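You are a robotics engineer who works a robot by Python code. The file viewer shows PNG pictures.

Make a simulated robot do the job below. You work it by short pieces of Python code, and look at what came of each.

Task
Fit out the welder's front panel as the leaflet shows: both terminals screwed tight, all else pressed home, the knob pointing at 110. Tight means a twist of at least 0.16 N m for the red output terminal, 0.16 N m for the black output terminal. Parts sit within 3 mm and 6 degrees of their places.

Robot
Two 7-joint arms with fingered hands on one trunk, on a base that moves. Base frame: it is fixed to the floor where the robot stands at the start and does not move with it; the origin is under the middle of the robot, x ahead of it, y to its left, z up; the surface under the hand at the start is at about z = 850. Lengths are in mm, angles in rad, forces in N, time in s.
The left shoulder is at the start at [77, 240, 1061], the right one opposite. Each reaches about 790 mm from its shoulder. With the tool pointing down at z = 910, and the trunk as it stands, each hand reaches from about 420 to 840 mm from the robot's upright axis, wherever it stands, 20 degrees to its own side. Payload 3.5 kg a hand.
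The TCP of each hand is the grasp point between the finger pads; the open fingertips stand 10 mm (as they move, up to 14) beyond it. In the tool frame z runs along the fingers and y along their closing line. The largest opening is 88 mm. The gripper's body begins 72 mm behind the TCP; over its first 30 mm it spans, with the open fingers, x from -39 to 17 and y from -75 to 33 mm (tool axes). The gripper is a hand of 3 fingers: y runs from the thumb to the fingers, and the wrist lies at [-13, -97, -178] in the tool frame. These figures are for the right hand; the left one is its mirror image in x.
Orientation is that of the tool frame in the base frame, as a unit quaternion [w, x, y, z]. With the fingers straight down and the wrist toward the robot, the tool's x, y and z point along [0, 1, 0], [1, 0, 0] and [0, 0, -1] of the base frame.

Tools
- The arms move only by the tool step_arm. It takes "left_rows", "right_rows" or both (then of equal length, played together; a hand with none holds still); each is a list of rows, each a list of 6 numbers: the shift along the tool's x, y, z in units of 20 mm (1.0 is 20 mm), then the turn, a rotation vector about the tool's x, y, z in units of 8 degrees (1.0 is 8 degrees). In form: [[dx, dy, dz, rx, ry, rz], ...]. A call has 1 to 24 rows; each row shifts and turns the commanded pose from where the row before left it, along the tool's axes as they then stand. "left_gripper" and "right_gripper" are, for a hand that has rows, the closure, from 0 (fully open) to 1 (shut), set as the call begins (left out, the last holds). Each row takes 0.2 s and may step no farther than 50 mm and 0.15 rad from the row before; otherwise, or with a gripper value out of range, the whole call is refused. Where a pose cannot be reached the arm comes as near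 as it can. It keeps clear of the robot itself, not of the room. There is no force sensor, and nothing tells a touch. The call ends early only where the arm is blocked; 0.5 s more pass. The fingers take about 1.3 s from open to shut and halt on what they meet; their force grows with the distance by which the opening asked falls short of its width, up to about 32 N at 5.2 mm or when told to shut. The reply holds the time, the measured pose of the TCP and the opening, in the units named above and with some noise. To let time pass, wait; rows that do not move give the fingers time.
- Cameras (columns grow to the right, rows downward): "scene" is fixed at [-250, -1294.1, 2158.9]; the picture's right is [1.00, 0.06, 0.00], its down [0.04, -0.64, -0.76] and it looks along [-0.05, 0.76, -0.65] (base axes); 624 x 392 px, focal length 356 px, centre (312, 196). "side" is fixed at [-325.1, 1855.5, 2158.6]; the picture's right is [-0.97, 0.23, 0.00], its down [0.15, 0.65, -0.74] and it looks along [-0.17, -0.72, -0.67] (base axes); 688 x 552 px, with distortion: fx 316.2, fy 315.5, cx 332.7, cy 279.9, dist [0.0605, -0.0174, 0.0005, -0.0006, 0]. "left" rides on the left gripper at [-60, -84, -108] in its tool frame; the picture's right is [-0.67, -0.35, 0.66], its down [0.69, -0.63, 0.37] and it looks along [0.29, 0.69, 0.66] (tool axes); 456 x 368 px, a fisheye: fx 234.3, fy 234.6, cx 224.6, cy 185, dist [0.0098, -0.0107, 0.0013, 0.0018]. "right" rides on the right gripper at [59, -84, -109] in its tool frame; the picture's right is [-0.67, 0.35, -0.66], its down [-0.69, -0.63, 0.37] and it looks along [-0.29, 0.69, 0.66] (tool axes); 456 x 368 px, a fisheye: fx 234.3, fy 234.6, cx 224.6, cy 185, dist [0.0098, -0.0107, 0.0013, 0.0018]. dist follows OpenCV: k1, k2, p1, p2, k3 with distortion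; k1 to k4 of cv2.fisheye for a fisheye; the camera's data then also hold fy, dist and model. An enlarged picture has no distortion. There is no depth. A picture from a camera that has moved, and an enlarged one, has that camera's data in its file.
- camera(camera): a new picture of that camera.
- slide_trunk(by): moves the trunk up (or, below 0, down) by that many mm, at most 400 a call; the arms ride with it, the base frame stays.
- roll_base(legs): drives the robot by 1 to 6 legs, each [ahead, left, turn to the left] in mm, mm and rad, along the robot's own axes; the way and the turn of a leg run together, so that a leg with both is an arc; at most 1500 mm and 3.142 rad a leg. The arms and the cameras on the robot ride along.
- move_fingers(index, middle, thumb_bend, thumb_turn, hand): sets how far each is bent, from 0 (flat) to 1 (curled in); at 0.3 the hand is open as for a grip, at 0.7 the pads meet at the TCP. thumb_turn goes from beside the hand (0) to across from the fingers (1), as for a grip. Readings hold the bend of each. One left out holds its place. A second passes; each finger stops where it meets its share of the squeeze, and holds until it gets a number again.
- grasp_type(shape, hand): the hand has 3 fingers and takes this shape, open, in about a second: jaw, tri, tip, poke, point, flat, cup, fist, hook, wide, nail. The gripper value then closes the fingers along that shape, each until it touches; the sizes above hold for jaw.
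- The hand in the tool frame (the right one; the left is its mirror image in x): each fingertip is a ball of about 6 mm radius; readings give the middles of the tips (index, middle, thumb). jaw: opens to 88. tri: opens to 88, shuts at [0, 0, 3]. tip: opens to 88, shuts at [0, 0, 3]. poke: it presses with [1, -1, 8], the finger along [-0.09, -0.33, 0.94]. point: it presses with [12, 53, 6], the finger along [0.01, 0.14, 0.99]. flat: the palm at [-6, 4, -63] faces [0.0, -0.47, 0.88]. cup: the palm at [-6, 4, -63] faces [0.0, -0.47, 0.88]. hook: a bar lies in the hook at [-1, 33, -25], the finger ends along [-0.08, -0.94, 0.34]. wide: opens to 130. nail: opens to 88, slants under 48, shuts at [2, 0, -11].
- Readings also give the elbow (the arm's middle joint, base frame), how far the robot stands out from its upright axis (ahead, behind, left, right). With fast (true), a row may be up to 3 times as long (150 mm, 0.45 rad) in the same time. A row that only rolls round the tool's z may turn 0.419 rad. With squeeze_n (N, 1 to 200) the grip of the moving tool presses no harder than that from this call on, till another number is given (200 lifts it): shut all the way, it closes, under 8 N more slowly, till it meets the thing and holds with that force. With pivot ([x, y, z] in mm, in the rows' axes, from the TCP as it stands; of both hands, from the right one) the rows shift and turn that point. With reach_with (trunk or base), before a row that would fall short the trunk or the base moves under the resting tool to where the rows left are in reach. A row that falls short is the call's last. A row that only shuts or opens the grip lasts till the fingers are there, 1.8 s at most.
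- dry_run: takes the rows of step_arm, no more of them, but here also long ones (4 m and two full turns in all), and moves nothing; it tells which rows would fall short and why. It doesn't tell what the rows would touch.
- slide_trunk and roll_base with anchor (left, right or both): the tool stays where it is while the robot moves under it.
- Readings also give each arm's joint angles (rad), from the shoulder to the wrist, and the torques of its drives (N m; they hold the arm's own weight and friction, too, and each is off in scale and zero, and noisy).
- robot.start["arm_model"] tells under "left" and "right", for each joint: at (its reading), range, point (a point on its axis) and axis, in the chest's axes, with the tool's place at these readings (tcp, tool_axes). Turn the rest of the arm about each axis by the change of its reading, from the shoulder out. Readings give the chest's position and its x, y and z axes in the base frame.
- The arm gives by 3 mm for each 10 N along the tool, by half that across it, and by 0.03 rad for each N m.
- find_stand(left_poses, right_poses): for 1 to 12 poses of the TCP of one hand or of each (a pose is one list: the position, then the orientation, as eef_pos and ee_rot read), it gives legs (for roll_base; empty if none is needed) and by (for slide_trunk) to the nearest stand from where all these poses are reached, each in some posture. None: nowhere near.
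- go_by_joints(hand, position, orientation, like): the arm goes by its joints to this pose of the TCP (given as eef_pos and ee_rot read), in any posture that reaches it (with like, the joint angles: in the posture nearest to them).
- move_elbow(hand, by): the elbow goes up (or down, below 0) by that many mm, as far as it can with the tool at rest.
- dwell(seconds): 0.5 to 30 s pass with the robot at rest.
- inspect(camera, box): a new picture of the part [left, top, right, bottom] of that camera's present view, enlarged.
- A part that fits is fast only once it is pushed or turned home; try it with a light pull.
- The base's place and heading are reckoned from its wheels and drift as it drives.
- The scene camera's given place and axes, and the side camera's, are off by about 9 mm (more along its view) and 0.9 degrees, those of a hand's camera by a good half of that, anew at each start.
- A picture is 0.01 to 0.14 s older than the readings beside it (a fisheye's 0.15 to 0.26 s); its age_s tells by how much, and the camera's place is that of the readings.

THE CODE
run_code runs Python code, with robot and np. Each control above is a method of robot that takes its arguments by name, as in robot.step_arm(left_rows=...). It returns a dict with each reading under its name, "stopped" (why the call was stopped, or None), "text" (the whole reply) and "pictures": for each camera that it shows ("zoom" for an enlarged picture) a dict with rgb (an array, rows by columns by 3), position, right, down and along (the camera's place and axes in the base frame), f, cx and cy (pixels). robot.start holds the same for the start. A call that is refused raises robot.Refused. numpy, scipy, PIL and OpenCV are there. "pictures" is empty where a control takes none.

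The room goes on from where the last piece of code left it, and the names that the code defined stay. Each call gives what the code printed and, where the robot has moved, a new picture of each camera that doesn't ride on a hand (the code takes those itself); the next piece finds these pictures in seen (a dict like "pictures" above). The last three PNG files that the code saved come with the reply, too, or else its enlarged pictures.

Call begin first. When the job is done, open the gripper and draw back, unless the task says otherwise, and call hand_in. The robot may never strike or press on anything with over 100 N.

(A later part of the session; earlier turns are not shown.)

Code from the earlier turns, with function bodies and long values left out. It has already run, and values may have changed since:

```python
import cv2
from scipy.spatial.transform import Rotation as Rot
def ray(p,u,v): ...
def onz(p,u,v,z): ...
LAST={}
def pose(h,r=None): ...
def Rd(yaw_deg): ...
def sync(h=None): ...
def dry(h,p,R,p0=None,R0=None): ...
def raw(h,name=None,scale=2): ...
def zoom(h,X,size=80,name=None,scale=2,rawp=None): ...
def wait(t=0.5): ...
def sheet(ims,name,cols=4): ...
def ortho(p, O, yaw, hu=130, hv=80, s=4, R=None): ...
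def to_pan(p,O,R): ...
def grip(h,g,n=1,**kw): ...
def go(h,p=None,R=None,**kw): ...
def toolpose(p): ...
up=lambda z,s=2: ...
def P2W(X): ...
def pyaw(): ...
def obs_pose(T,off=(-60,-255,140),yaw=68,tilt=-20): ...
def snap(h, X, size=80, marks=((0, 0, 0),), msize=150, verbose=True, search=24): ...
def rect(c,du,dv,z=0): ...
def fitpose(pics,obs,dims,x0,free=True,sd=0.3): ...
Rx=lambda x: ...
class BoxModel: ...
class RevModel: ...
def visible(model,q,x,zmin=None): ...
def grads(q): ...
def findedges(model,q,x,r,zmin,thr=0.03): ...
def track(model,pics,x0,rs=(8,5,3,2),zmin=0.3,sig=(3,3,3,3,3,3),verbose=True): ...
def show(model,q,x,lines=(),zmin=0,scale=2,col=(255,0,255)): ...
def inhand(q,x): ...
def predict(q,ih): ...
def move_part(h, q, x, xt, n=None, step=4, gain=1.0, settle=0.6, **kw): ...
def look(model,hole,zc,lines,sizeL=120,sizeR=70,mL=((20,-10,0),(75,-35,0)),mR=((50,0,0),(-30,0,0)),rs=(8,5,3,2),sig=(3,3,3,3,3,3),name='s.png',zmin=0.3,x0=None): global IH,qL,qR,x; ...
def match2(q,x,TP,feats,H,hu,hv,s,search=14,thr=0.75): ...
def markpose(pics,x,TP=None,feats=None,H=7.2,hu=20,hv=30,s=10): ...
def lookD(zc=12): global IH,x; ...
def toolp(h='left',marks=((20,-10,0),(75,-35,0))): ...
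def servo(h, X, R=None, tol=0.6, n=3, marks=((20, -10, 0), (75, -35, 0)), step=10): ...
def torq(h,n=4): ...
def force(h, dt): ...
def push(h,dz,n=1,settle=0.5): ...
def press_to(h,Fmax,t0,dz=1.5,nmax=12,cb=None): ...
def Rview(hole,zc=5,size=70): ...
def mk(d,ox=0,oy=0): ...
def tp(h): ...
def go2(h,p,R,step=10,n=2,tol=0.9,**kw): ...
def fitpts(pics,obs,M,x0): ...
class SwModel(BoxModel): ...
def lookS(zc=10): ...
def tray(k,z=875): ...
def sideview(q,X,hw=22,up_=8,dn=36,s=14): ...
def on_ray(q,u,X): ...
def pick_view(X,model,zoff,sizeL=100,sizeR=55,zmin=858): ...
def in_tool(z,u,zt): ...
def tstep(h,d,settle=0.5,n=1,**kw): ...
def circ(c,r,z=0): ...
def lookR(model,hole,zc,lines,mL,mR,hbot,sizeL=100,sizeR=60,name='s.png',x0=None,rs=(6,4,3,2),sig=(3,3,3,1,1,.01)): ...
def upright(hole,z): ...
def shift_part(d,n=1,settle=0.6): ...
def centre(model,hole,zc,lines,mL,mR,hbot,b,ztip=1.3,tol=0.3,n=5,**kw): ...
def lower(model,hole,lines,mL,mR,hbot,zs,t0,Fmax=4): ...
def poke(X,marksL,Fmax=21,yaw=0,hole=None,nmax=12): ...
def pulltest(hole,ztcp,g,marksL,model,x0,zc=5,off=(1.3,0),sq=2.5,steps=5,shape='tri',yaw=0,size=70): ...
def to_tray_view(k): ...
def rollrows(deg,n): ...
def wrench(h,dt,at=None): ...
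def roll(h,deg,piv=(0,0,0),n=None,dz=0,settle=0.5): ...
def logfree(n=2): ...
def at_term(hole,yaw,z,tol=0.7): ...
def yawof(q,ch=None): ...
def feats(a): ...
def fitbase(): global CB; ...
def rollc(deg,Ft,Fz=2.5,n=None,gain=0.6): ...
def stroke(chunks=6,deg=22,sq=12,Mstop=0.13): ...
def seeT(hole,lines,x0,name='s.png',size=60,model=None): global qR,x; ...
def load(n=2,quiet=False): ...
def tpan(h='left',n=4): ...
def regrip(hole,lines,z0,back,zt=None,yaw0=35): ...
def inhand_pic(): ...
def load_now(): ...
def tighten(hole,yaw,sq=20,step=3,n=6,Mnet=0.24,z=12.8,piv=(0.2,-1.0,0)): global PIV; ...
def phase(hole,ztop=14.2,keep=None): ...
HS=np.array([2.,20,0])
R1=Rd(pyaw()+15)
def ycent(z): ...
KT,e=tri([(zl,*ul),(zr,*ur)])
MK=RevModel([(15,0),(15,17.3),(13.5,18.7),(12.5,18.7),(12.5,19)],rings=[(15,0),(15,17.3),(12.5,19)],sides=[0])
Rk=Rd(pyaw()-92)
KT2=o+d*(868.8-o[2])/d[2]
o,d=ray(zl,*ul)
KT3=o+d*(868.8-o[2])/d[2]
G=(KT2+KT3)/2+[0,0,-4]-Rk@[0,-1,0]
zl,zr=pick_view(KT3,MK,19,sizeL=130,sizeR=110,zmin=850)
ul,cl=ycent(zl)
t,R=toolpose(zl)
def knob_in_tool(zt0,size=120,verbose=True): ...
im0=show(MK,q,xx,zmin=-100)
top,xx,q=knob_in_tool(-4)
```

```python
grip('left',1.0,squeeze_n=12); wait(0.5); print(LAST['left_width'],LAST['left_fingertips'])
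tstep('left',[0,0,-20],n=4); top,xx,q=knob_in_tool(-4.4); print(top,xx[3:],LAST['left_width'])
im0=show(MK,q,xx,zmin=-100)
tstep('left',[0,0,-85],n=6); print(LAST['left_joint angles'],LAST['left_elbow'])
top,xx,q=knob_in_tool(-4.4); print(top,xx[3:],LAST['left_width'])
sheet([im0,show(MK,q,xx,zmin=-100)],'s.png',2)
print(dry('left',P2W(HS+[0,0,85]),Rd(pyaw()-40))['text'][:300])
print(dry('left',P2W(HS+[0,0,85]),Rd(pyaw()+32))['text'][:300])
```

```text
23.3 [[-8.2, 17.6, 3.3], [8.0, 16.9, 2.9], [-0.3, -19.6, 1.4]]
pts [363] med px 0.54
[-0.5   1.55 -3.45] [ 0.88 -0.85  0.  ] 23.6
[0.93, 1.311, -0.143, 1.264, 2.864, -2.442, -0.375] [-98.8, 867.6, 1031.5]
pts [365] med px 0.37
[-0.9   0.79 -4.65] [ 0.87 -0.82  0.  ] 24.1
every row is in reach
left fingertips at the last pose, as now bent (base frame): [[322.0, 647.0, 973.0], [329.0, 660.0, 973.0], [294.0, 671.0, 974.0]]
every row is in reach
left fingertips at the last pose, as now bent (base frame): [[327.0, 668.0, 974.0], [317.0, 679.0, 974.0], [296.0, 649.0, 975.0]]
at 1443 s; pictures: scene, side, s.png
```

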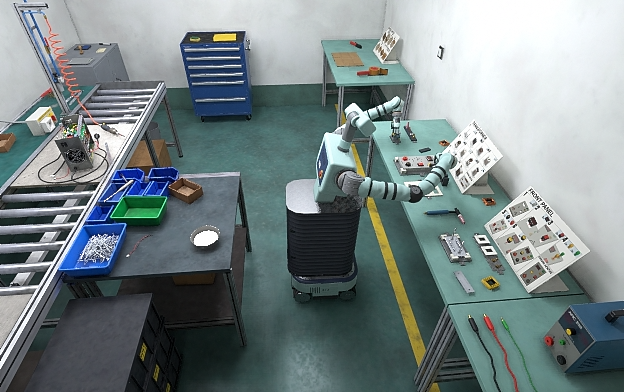

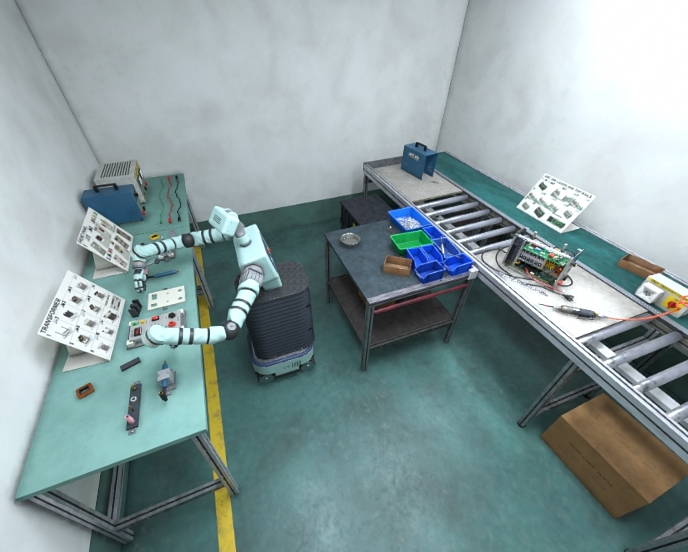

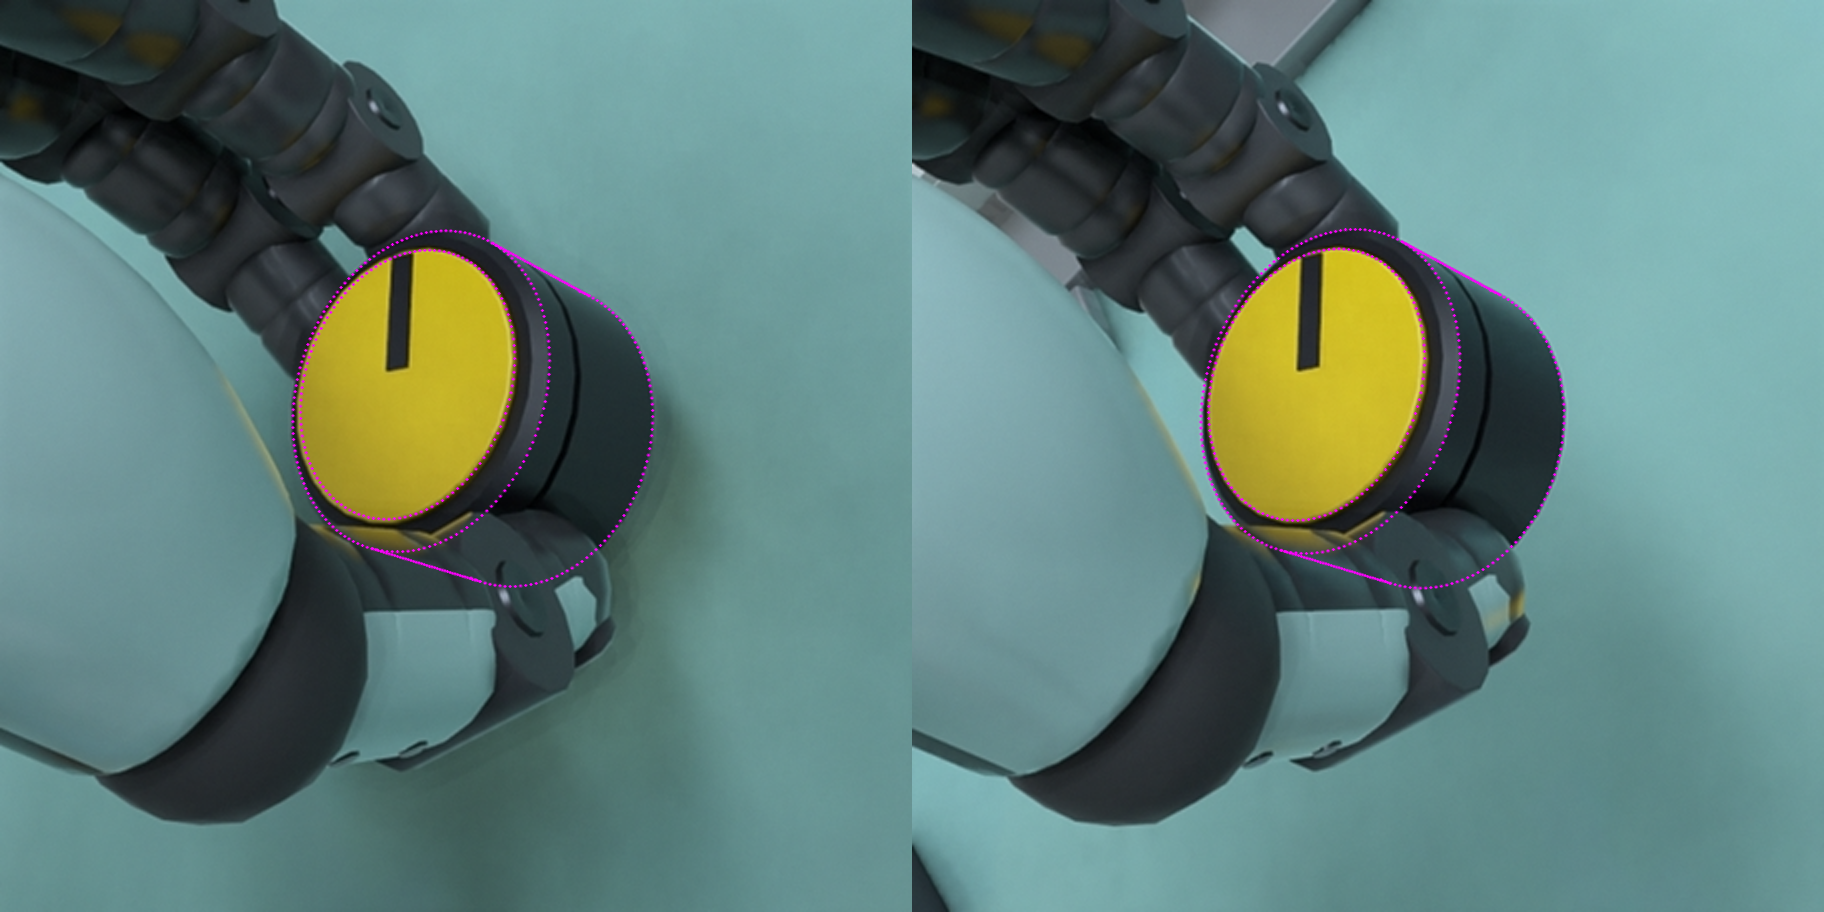

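```python
go('left',P2W(HS+[-30,60,90]),Rd(pyaw()-40),step=20); print(LAST['left_joint angles'],LAST['left_elbow'],LAST['left_width'])
print(dry('left',P2W(HS+[0,0,85]),Rd(pyaw()+32))['text'][:100])
go('left',P2W(HS+[0,0,85]),Rd(pyaw()+32),step=20); print(LAST['left_joint angles'],LAST['left_elbow'],LAST['left_width'])
go2('left',P2W(HS+[0,0,55]),Rd(pyaw()+32)); print(LAST['left_joint angles'],LAST['left_elbow'],LAST['left_width'])
rp=raw('left'); rr=raw('right')
zl=zoom('left',P2W(HS+[0,0,20]),140,rawp=rp); zr=zoom('right',P2W(HS+[0,0,25]),90,rawp=rr)
sheet([rp['rgb'],rr['rgb'],zl['rgb'],zr['rgb']],'a.png',2)
```

```text
left at [273.5 712.8 981.8] err [ 2.85 -2.97  0.98] [ 0.06 -0.1   0.02] w 22.8
[1.075, 1.119, -0.229, 1.667, 1.979, -1.824, 0.483] [-43.7, 839.6, 1011.0] 22.8
every row is in reach
left fingertips at the last pose, as now bent (base frame): [[328.0, 667.0, 97
left at [308.2 664.8 975. ] err [-3.12  2.38 -0.82] [ 0.32 -0.14 -0.29] w 22.8
[1.51, 1.031, -0.853, 1.744, 1.754, -2.304, 2.262] [20.4, 792.9, 1071.8] 22.8
left off by [-2.63 -0.33 -0.26]
[1.438, 1.009, -0.843, 1.756, 1.677, -2.264, 2.26] [23.3, 796.6, 1052.1] 21.7
at 1452 s; pictures: scene, side, a.png
```

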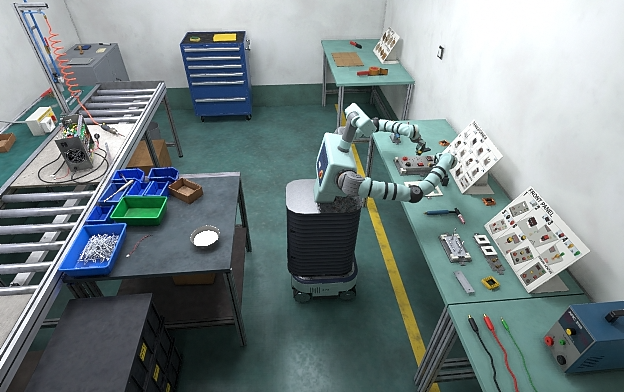

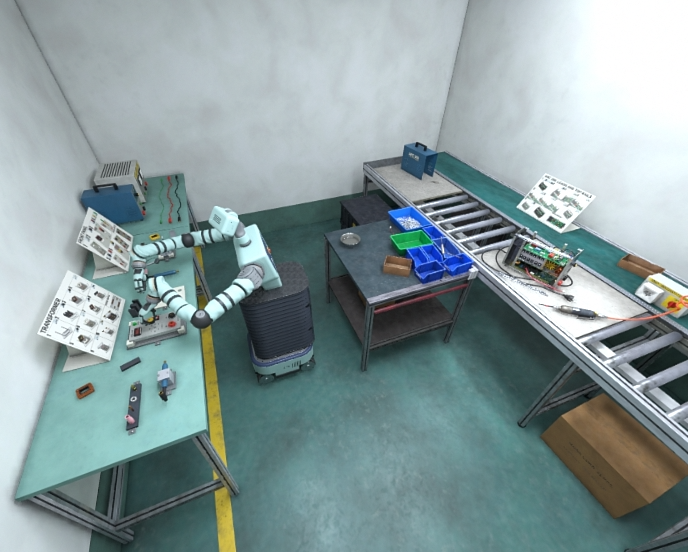

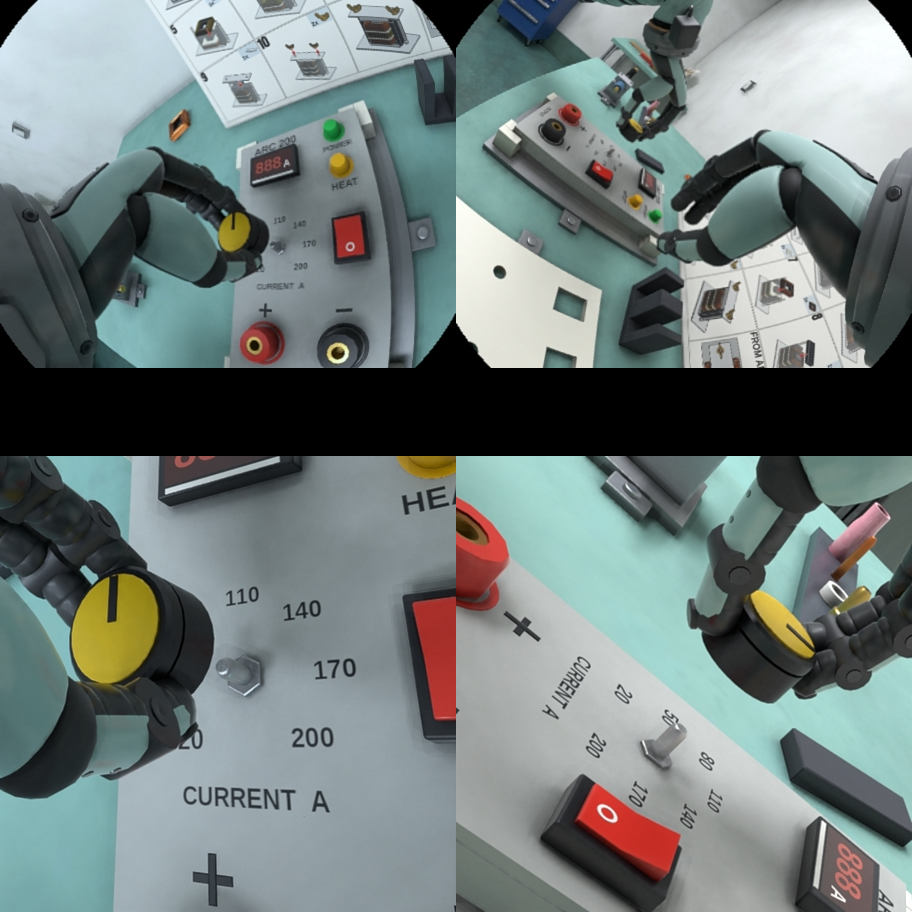

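```python
mLK=((-40,10,0),(60,-30,0)); mRK=((40,0,0),(-50,0,0))
sL=snap('left',HS+[0,0,6],40,marks=mLK,msize=120); sR=snap('right',HS+[0,0,6],30,marks=mRK,msize=100)
MSH=RevModel([(3,2.5),(3,12),(2.3,13)],rings=[(3,12)],sides=[0])
xs=track(MSH,[sL,sR],np.r_[HS,0,0,0],rs=(10,6,4,3),sig=(2,2,2,.01,.01,.01)); print(xs)
sheet([show(MSH,q,xs) for q in (sL,sR)],'a.png',2)
def pointer(q,x,keep=None):
    R=Rx(np.r_[x[:5],0]); C=x[:3]+R@[0,0,19.0]
    im=ortho(q,C,0,hu=16,hv=16,s=12,R=R); I=im.astype(np.float32); yy,xx=np.mgrid[-192:193,-192:193]/12
    Y=(I[...,0]+I[...,1])/2-I[...,2]; rr=np.hypot(xx,yy); hi=np.median(Y[rr<10]); D=np.clip(1-Y/hi,0,1)
    m=((D>0.5)&(rr<10.8)).astype(np.uint8); n,lab,st,ce=cv2.connectedComponentsWithStats(m)
    k=min([i for i in range(1,n) if st[i,4]>600],key=lambda i:rr[lab==i].min())
    m=cv2.dilate((lab==k).astype(np.uint8),np.ones((7,7),np.uint8))>0
    P=np.c_[-yy[m],-xx[m]]; w=D[m]; c=(P*w[:,None]).sum(0)/w.sum(); a=np.arctan2(c[1],c[0])
    for it in range(3):
        d=np.array([np.cos(a),np.sin(a)]); s=(P-c)@d+c@d; t=(P-c)@[-d[1],d[0]]; ok=(s>2.5)&(s<9.5)
        k_,b_=np.polyfit(s[ok],t[ok],1,w=np.sqrt(w[ok])); 
        bins=np.arange(2.5,9.6,0.5); sm=[];tm=[]
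        for b0 in bins[:-1]:
            o=(s>=b0)&(s<b0+0.5); sm.append(b0+.25); tm.append((t[o]*w[o]).sum()/w[o].sum())
        a+=np.arctan(np.polyfit(sm,tm,1)[0])
    if keep is not None: keep.append(im)
    return float(np.degrees(a)),float(np.degrees(np.arctan2(c[1],c[0])))
qL=snap('left',HS+[0,0,48],120,marks=mLK,msize=120); qR=snap('right',HS+[0,0,48],60,marks=mRK,msize=100)
t,R=qL['tool']; x0=np.r_[t+R@[-0.9,0.5,14.4],0,0,0]
x=track(MK,[qL,qR],x0,rs=(12,8,5,3,2),sig=(3,3,3,3,3,.01)); print(x[:3]-HS,x[3:]); IH=inhand(qL,x); print(IH[0])
K=[]; print(pointer(qL,x,K),pointer(qR,x,K))
sheet([show(MK,q,x) for q in (qL,qR)],'s.png',2); sheet(K,'k.png',2)
```

```text
marks 12 rms 1.04 O [311.37 641.09 889.62] rot [-0.04 -0.09 10.77]
marks 32 rms 0.68 O [313.45 641.53 890.92] rot [-0.04 -0.03 10.61]
pts [54, 42] med px 0.35
[ 2.12 20.08 -0.58  0.    0.   -0.  ]
marks 14 rms 0.72 O [311.37 641.08 889.63] rot [-0.02 -0.09 10.77]
marks 26 rms 0.76 O [313.45 641.52 890.92] rot [-0.04 -0.04 10.6 ]
pts [340, 299] med px 0.43
[-0.61  0.65 42.23] [-0.05  1.13 -0.  ]
[-1.29 -0.49 13.88]
(1.1789055398340593, 3.833176892557791) (1.8171434057211167, 11.668827444504016)
at 1452 s; pictures: a.png, s.png, k.png
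```

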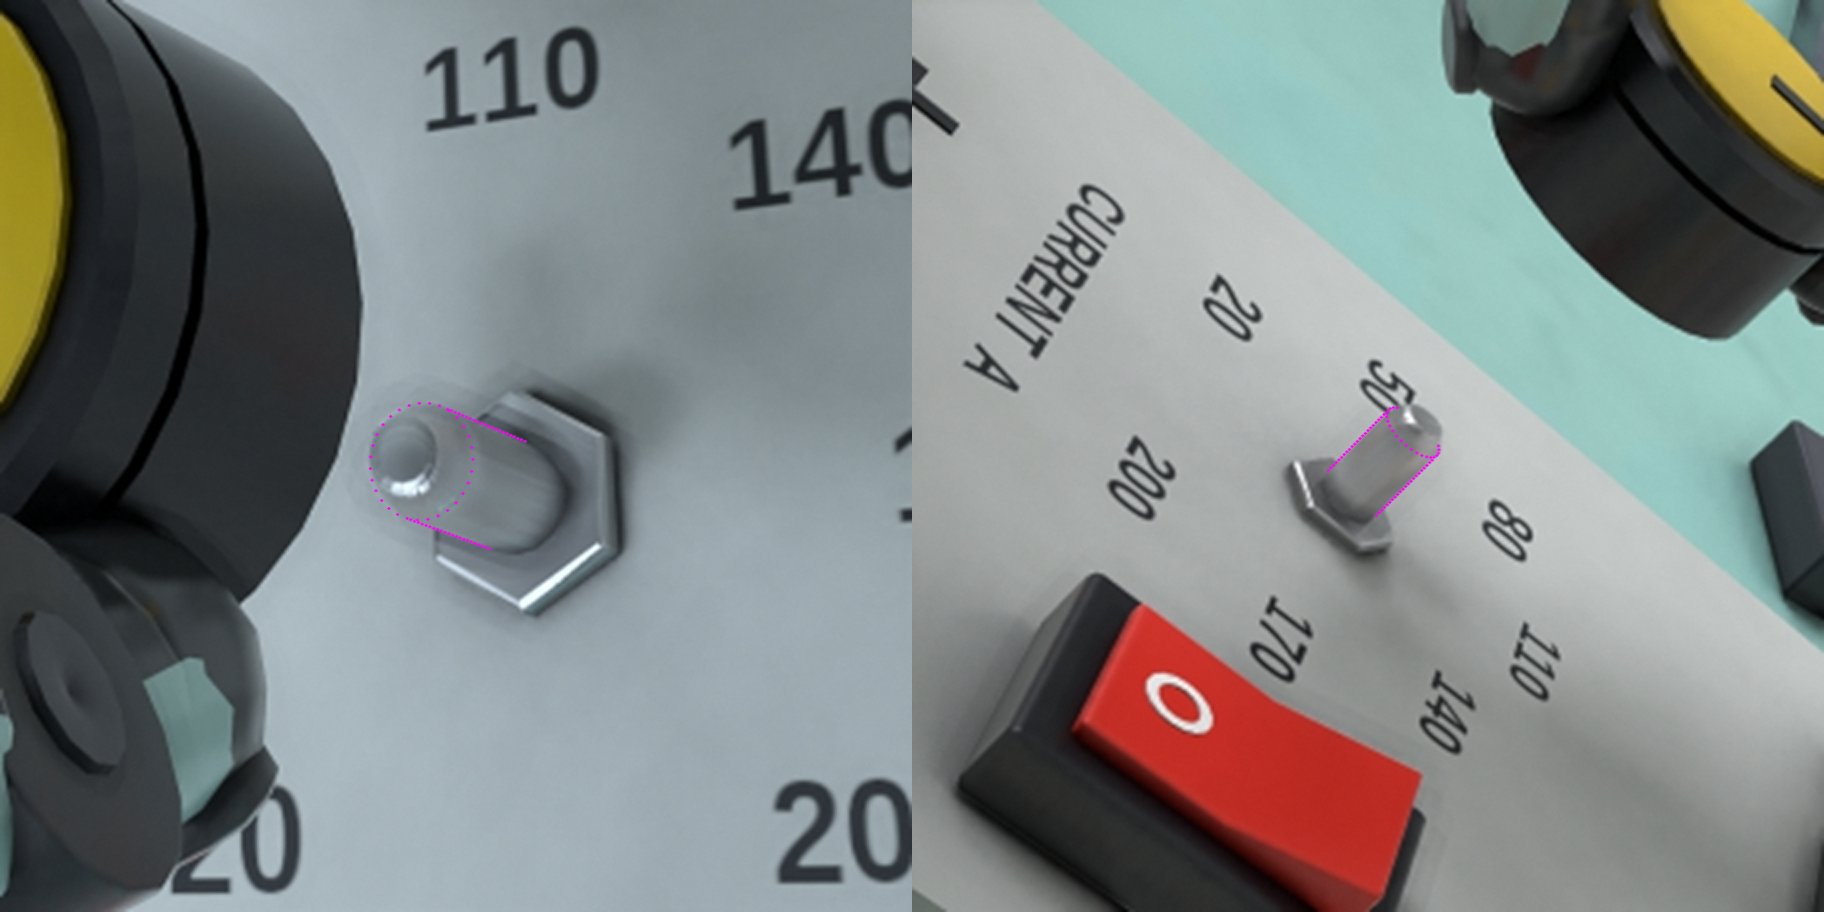

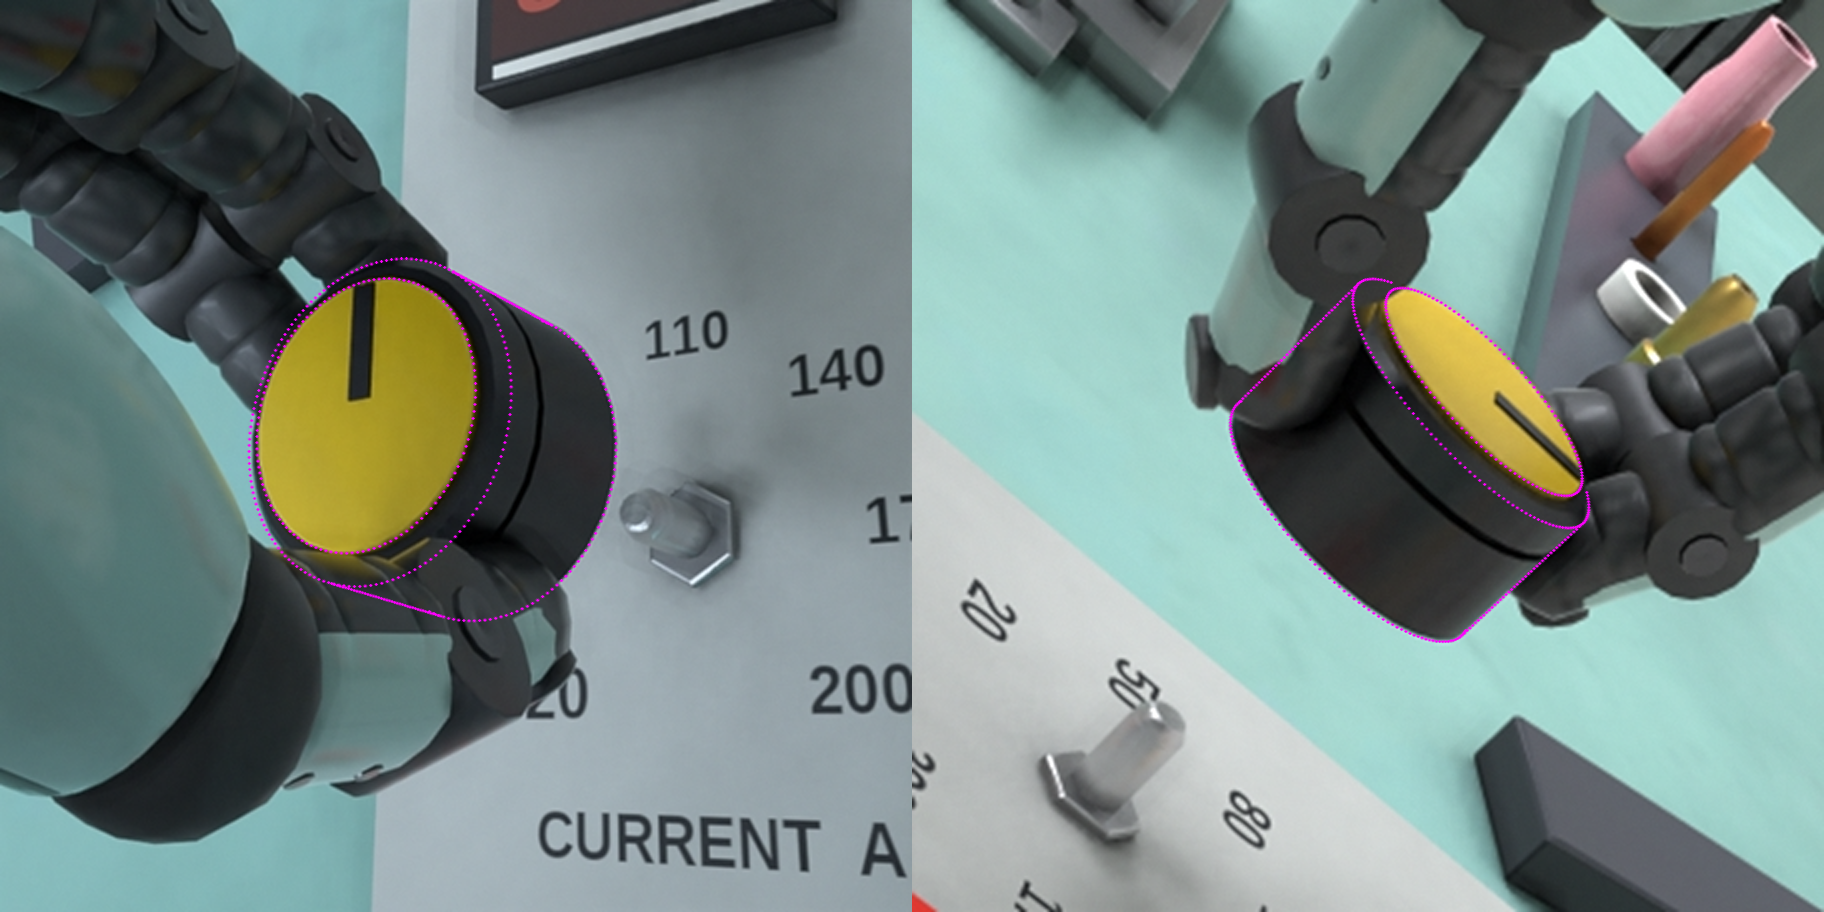

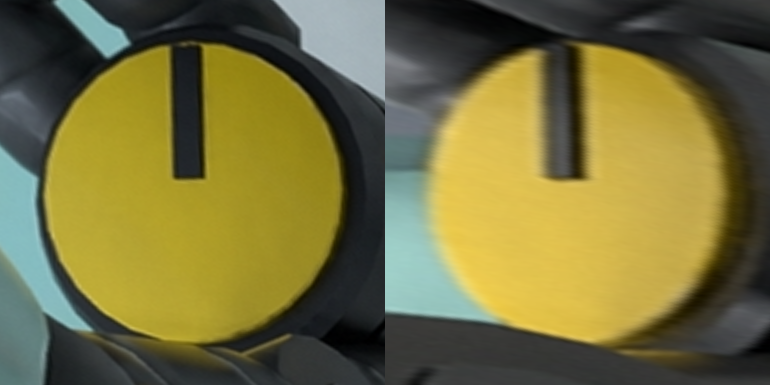

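```python
HS=np.array([2.05,20.05,0])
def lookK(name='s.png'):
    global qL,qR,x,IH
    zc=x[2]+8
    qL=snap('left',HS+[0,0,zc],120,marks=mLK,msize=120,verbose=False); qR=snap('right',HS+[0,0,zc],60,marks=mRK,msize=100,verbose=False)
    xp=predict(qL,IH); x=track(MK,[qL,qR],xp,rs=(6,4,3,2),sig=(3,3,3,1.5,1.5,.01),verbose=False)
    pl=pointer(qL,x)[0]
    try: pr=pointer(qR,x)[0]
    except Exception: pr=np.nan
    x[5]=pl; IH=inhand(qL,x)
    print('knob',(x[:3]-HS).round(2),'tilt',x[3:5].round(2),'pointer %.1f %.1f'%(pl,pr),'in hand',IH[0].round(1),'w',LAST['left_width'],'panel',np.degrees(Rot.from_matrix(qR['L'][1]).as_rotvec()).round(2))
    if name: sheet([show(MK,q,x,[circ(HS+[0,0,13],3)]) for q in (qL,qR)],name,2)
x[5]=1.3; IH=inhand(qL,x)
move_part('left',qL,x,np.r_[HS+[0,0,19],0,0,0],step=4); x[2]=19; lookK()
for i in range(6):
    if np.hypot(*(x[:2]-HS[:2]))<0.35 and abs(x[2]-15.8)<1.0 and np.abs(x[3:5]).max()<1.0 and abs(x[5])<1: break
    if np.abs(x[3:6]).max()>0.8: move_part('left',qL,x,np.r_[HS+[0,0,16],0,0,0],gain=0.8,n=2)
    else: shift_part(0.8*(HS+[0,0,16]-x[:3]))
    lookK()
```

```text
knob [-0.09 -0.49 19.91] tilt [0.04 0.33] pointer -0.2 0.3 in hand [-1.3 -0.5 13.9] w 21.7 panel [-0.05 -0.04 10.58]
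knob [-0.38 -0.1  17.01] tilt [0.03 0.4 ] pointer -0.2 0.5 in hand [-1.4 -0.6 13.9] w 21.7 panel [-0.04 -0.03 10.61]
knob [ 0.11  0.42 16.33] tilt [-0.5   0.71] pointer -0.8 0.1 in hand [-1.5 -0.5 13.7] w 22.0 panel [-0.04 -0.04 10.59]
knob [ 0.86 -0.25 15.48] tilt [-0.17  0.01] pointer 0.7 1.4 in hand [-1.6 -0.7 13.5] w 22.1 panel [-0.04 -0.04 10.61]
knob [-0.69  0.62 16.57] tilt [-0.08 -0.09] pointer 0.4 1.1 in hand [-1.6 -0.6 13.7] w 22.1 panel [-0.04 -0.04 10.61]
knob [-0.2  -1.08 15.66] tilt [-0.14 -0.06] pointer 0.5 1.2 in hand [-1.6 -0.7 13.6] w 22.1 panel [-0.04 -0.04 10.6 ]
knob [ 0.39  0.09 15.77] tilt [-0.15  0.  ] pointer 0.6 1.5 in hand [-1.6 -0.7 13.5] w 22.1 panel [-0.03 -0.04 10.6 ]
at 1461 s; pictures: scene, side, s.png
```

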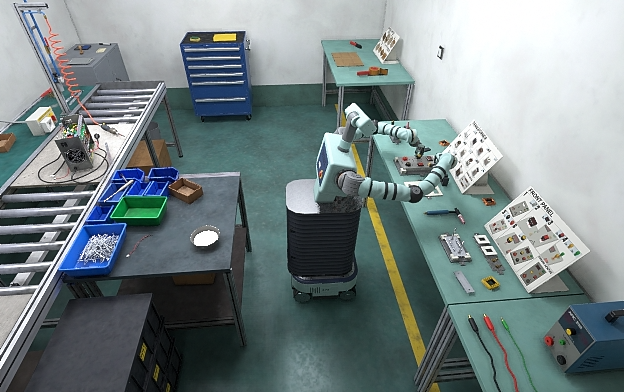

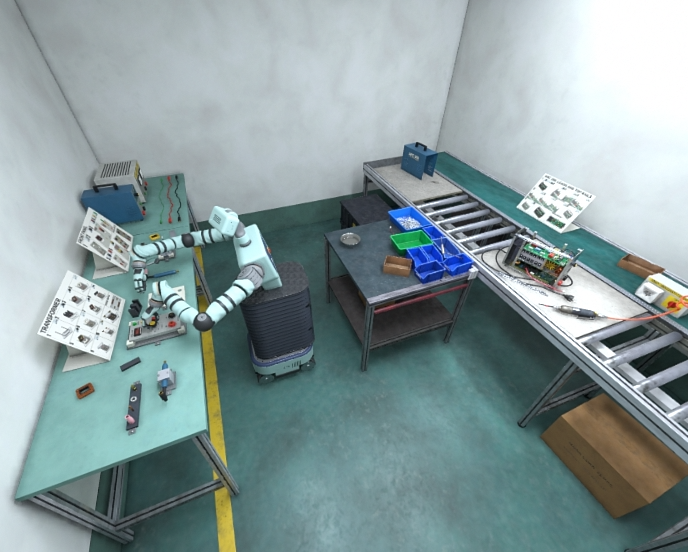

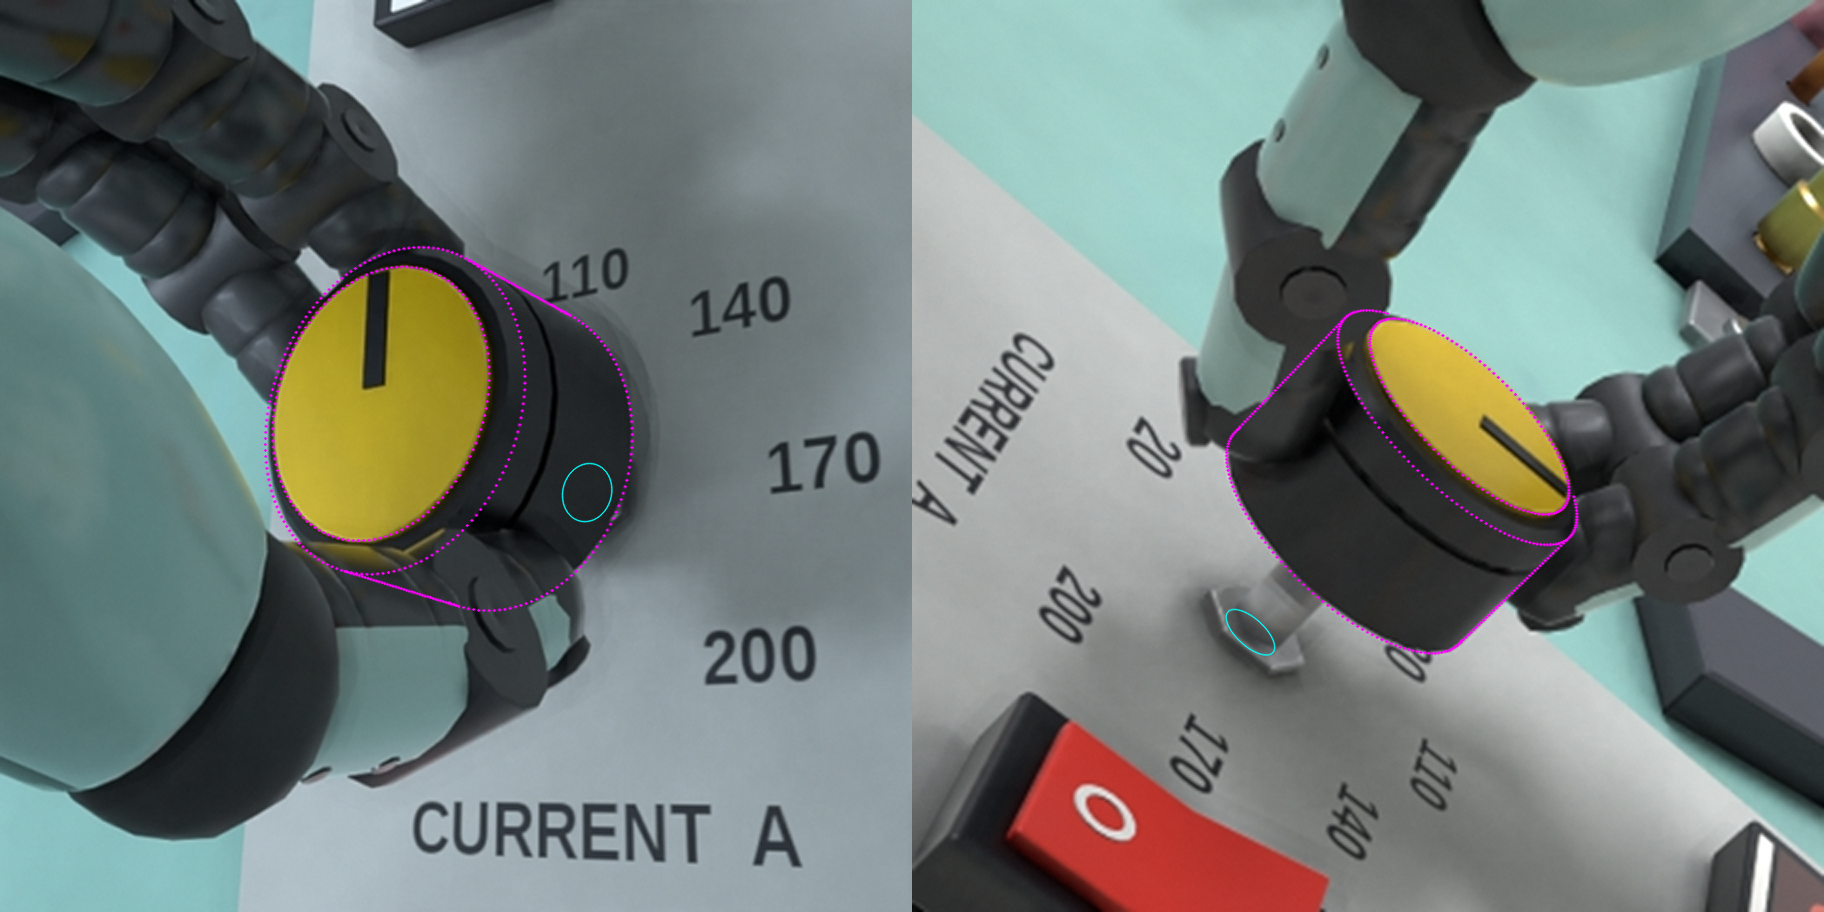

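```python
t0=torq('left',3)
for z in (13.5,11.5,9.5,7.5,5.5,4,2.5):
    d=HS+[0,0,z]-x[:3]; d[:2]*=0.5; d[2]=max(d[2],-2.4); shift_part(d,n=3); F=force('left',torq('left',2)-t0); print('F',F)
    lookK()
    if -F[2]>3: break
```

```text
F [ 0.05  0.01 -0.02]
knob [ 1.07  0.25 14.04] tilt [ 0.   -0.09] pointer 0.6 1.1 in hand [-1.5 -0.6 13.7] w 22.1 panel [-0.03 -0.04 10.59]
F [-0.08 -0.    0.05]
knob [ 0.25  0.55 10.63] tilt [-0.09 -0.16] pointer 0.4 1.1 in hand [-1.6 -0.6 13.6] w 22.1 panel [-0.03 -0.04 10.6 ]
F [-0.39 -1.28 -0.11]
knob [-0.29 -0.2   9.9 ] tilt [1.88 0.74] pointer 0.8 1.3 in hand [-1.1 -0.7 13.5] w 22.1 panel [-0.02 -0.03 10.65]
F [ 0.14 -0.03 -0.06]
knob [0.02 0.24 8.08] tilt [0.21 0.02] pointer 0.8 1.6 in hand [-1.7 -0.6 13.5] w 22.1 panel [-0.03 -0.04 10.63]
F [ 0.06 -0.04  0.22]
knob [0.38 0.18 5.83] tilt [0.46 0.33] pointer 0.9 1.6 in hand [-1.5 -0.6 13.5] w 22.1 panel [-0.03 -0.04 10.65]
F [-1.15  0.08  0.04]
knob [-0.25  0.18  3.7 ] tilt [-0.37 -0.39] pointer 0.7 1.2 in hand [-2.  -0.5 13.5] w 22.1 panel [-0.04 -0.04 10.65]
F [ 0.05 -0.03 -0.02]
knob [ 0.34 -0.19  2.8 ] tilt [ 0.13 -0.03] pointer 0.7 1.5 in hand [-1.8 -0.5 13.5] w 22.0 panel [-0.04 -0.04 10.63]
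at 1479 s; pictures: scene, side, s.png
```

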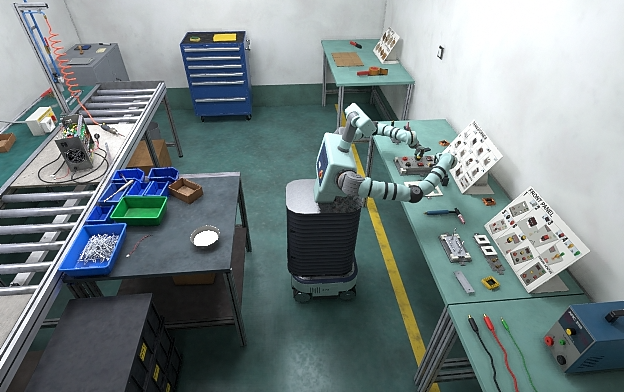

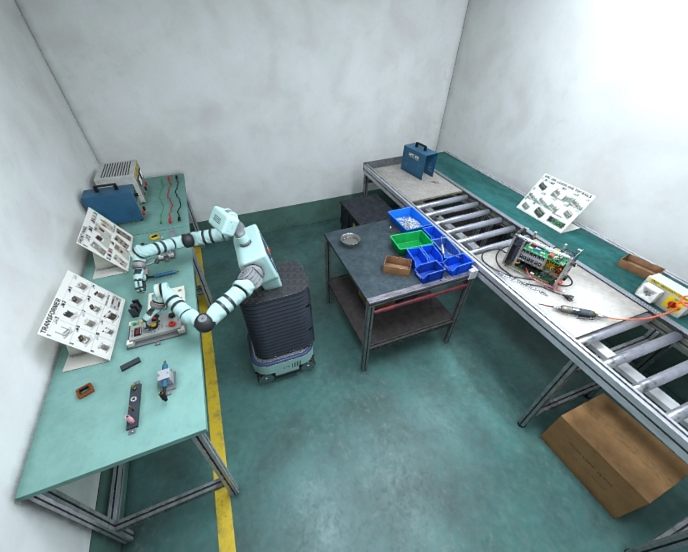

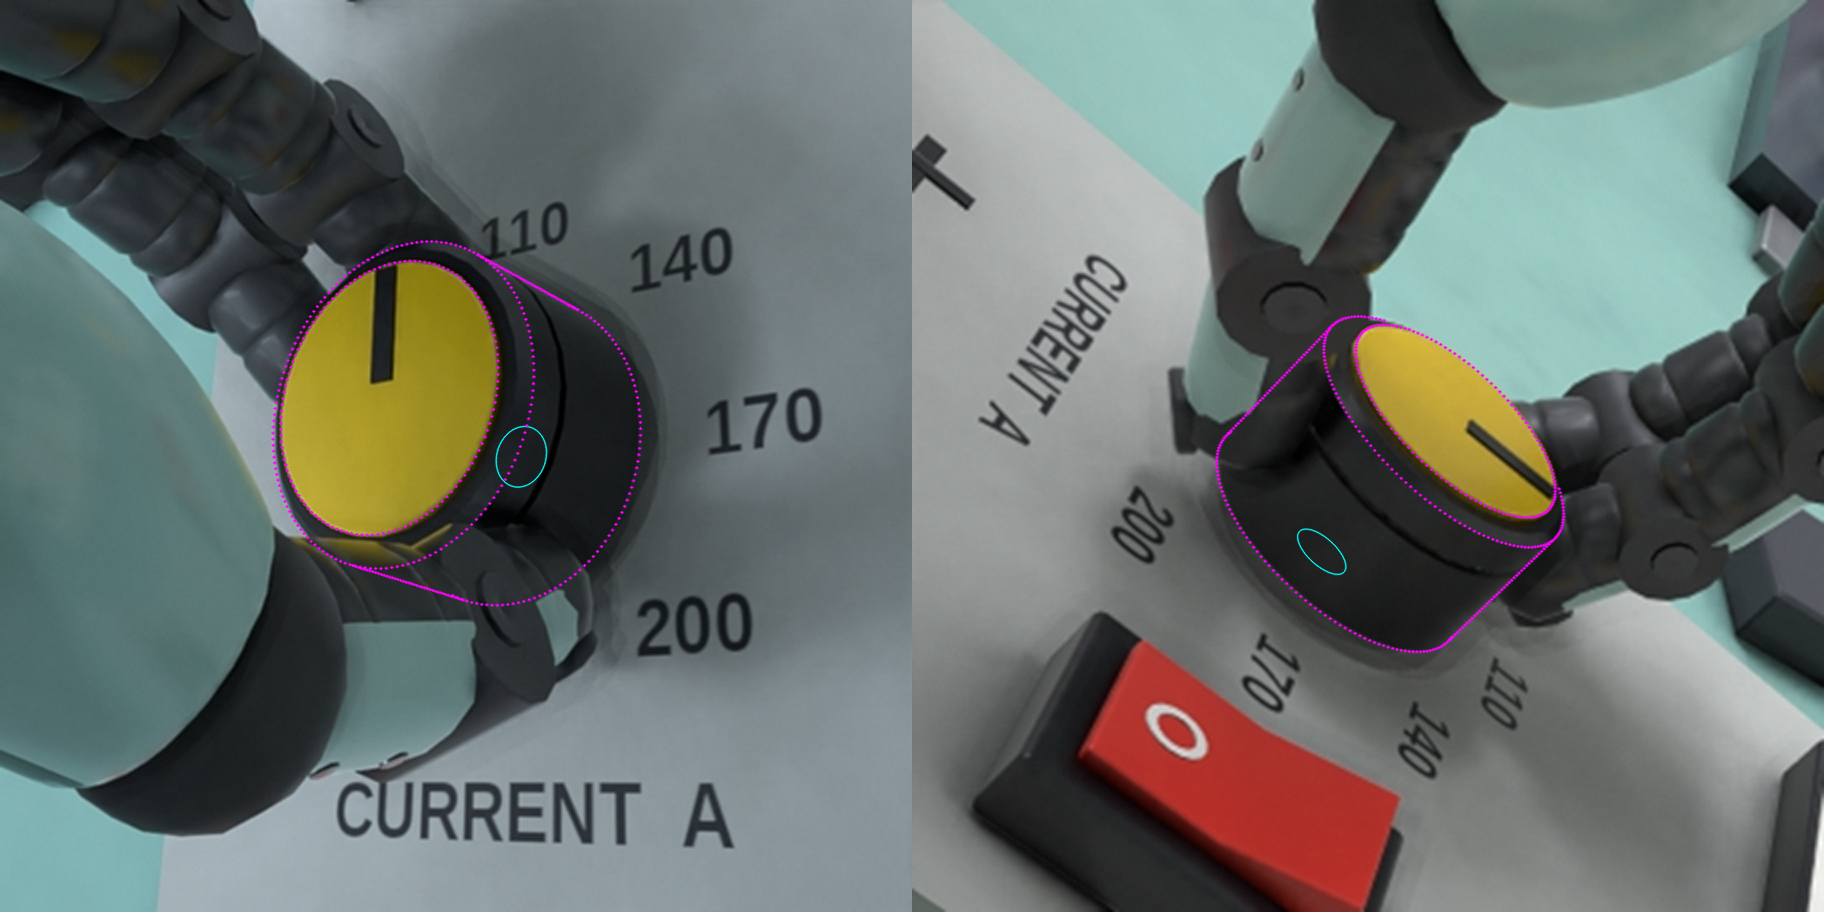

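```python
roll('left',1.0,(-1.7,-0.5,0),n=1); lookK()
for i in range(6):
    tstep('left',[0,0,1.0],n=2); F=force('left',torq('left',2)-t0); print('F',F); lookK()
    if -F[2]>10 or IH[0][2]<11.8: break
```

```text
knob [ 0.02 -0.06  2.78] tilt [1.65 0.22] pointer -2.7 -2.3 in hand [-1.  -0.8 13.7] w 21.5 panel [-0.03 -0.03 10.64]
F [-0.02 -0.08 -0.06]
knob [-0.27  0.13  2.  ] tilt [1.13 0.84] pointer -0.7 -0.4 in hand [-1.6 -0.7 13.5] w 22.6 panel [-0.03 -0.03 10.64]
F [-0.22 -1.05 -0.78]
knob [-0.09 -0.26  1.21] tilt [0.26 0.06] pointer 0.6 0.9 in hand [-1.6 -0.5 13.4] w 22.2 panel [-0.02 -0.03 10.64]
F [-0.4  -4.23 -3.25]
knob [0.19 0.19 1.33] tilt [ 0.32 -0.05] pointer 0.6 0.5 in hand [-1.4  0.1 12.7] w 22.5 panel [-0.05 -0.04 10.62]
F [-0.23 -2.44 -3.86]
knob [0.19 0.17 1.3 ] tilt [ 0.21 -0.05] pointer 0.6 0.6 in hand [-1.6 -0.2 12.6] w 22.7 panel [-0.05 -0.04 10.62]
F [ 0.23 -2.21 -4.33]
knob [0.15 0.15 1.34] tilt [ 0.32 -0.04] pointer 0.6 0.7 in hand [-2.  -0.6 12.5] w 22.6 panel [-0.05 -0.03 10.64]
F [ 0.28 -1.89 -5.64]
knob [0.17 0.16 1.33] tilt [ 0.31 -0.02] pointer 0.4 0.8 in hand [-2.1 -0.6 12.3] w 22.6 panel [-0.04 -0.04 10.64]
at 1493 s; pictures: scene, side, s.png
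```

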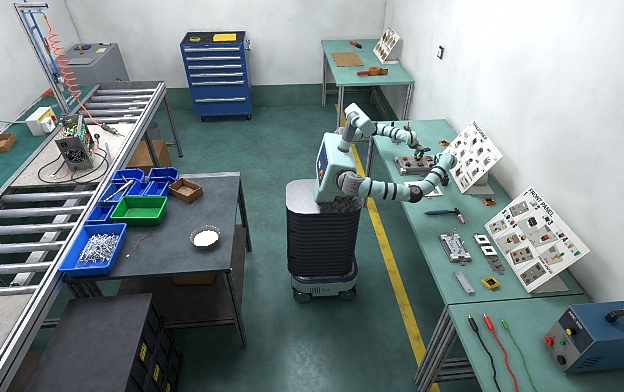

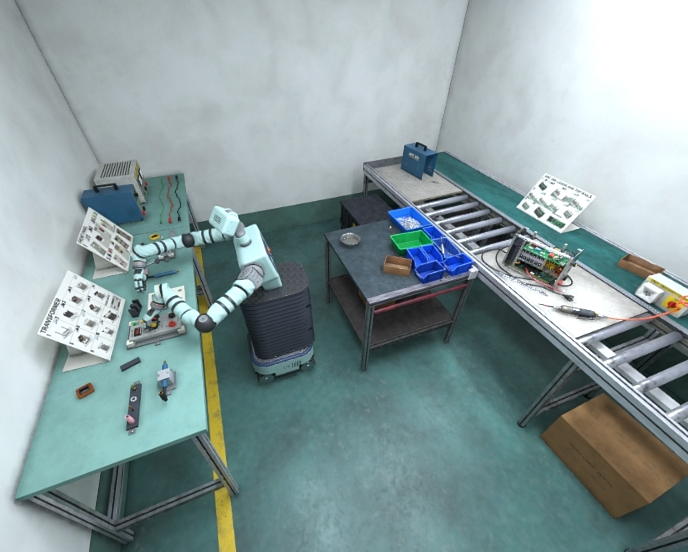

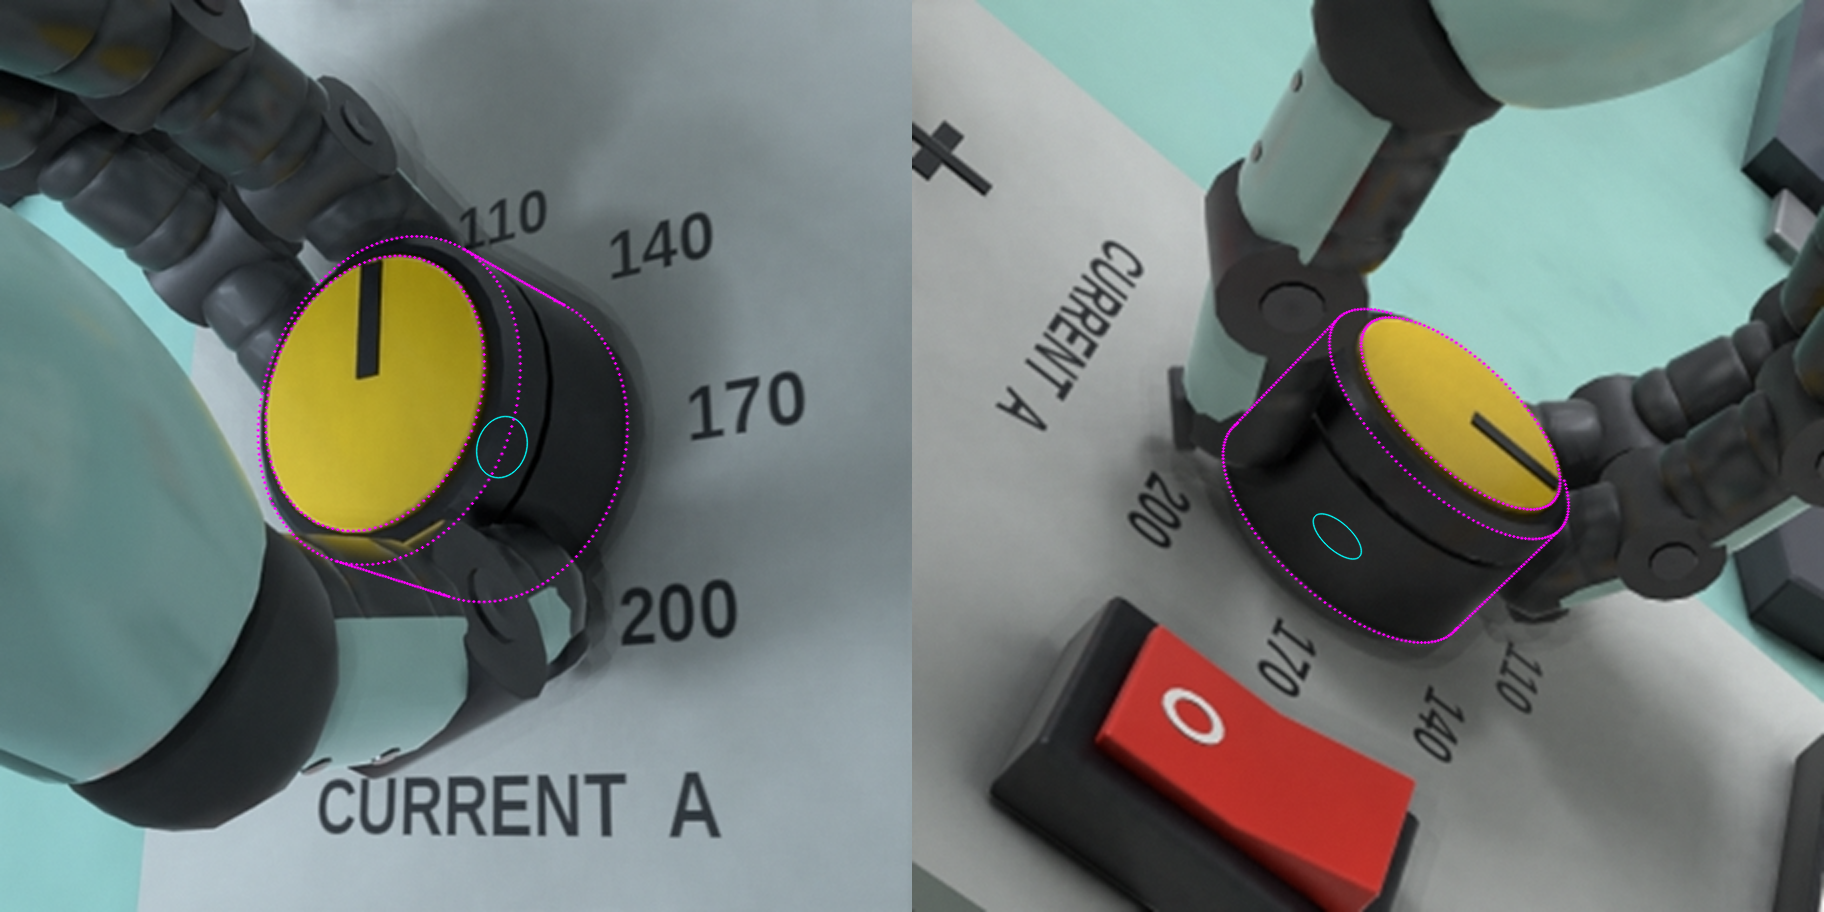

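```python
tstep('left',[0,0,-1.3],n=1); grip('left',0.5); wait(0.5)
def lookK2(name='s.png',x0=None):
    global qL,qR,x
    qL=snap('left',HS+[0,0,10],120,marks=mLK,msize=120,verbose=False); qR=snap('right',HS+[0,0,10],60,marks=mRK,msize=100,verbose=False)
    x=track(MK,[qL,qR],np.r_[HS+[0,0,1.3],0,0,0],rs=(6,4,3,2),sig=(3,3,3,1.5,1.5,.01),verbose=False)
    print('knob',(x[:3]-HS).round(2),'tilt',x[3:5].round(2),'pointer %.1f %.1f'%(pointer(qL,x)[0],pointer(qR,x)[0]),'panel',qR['L'][0],np.degrees(Rot.from_matrix(qR['L'][1]).as_rotvec()).round(2))
    if name: sheet([show(MK,q,x) for q in (qL,qR)],name,2)
tstep('left',[0,0,-30],n=3); lookK2()
```

```text
knob [0.27 0.17 1.26] tilt [-0.01 -0.19] pointer 0.2 0.1 panel [312.93 641.28 891.04] [-0.03 -0.04 10.66]
at 1497 s; pictures: scene, side, s.png
```

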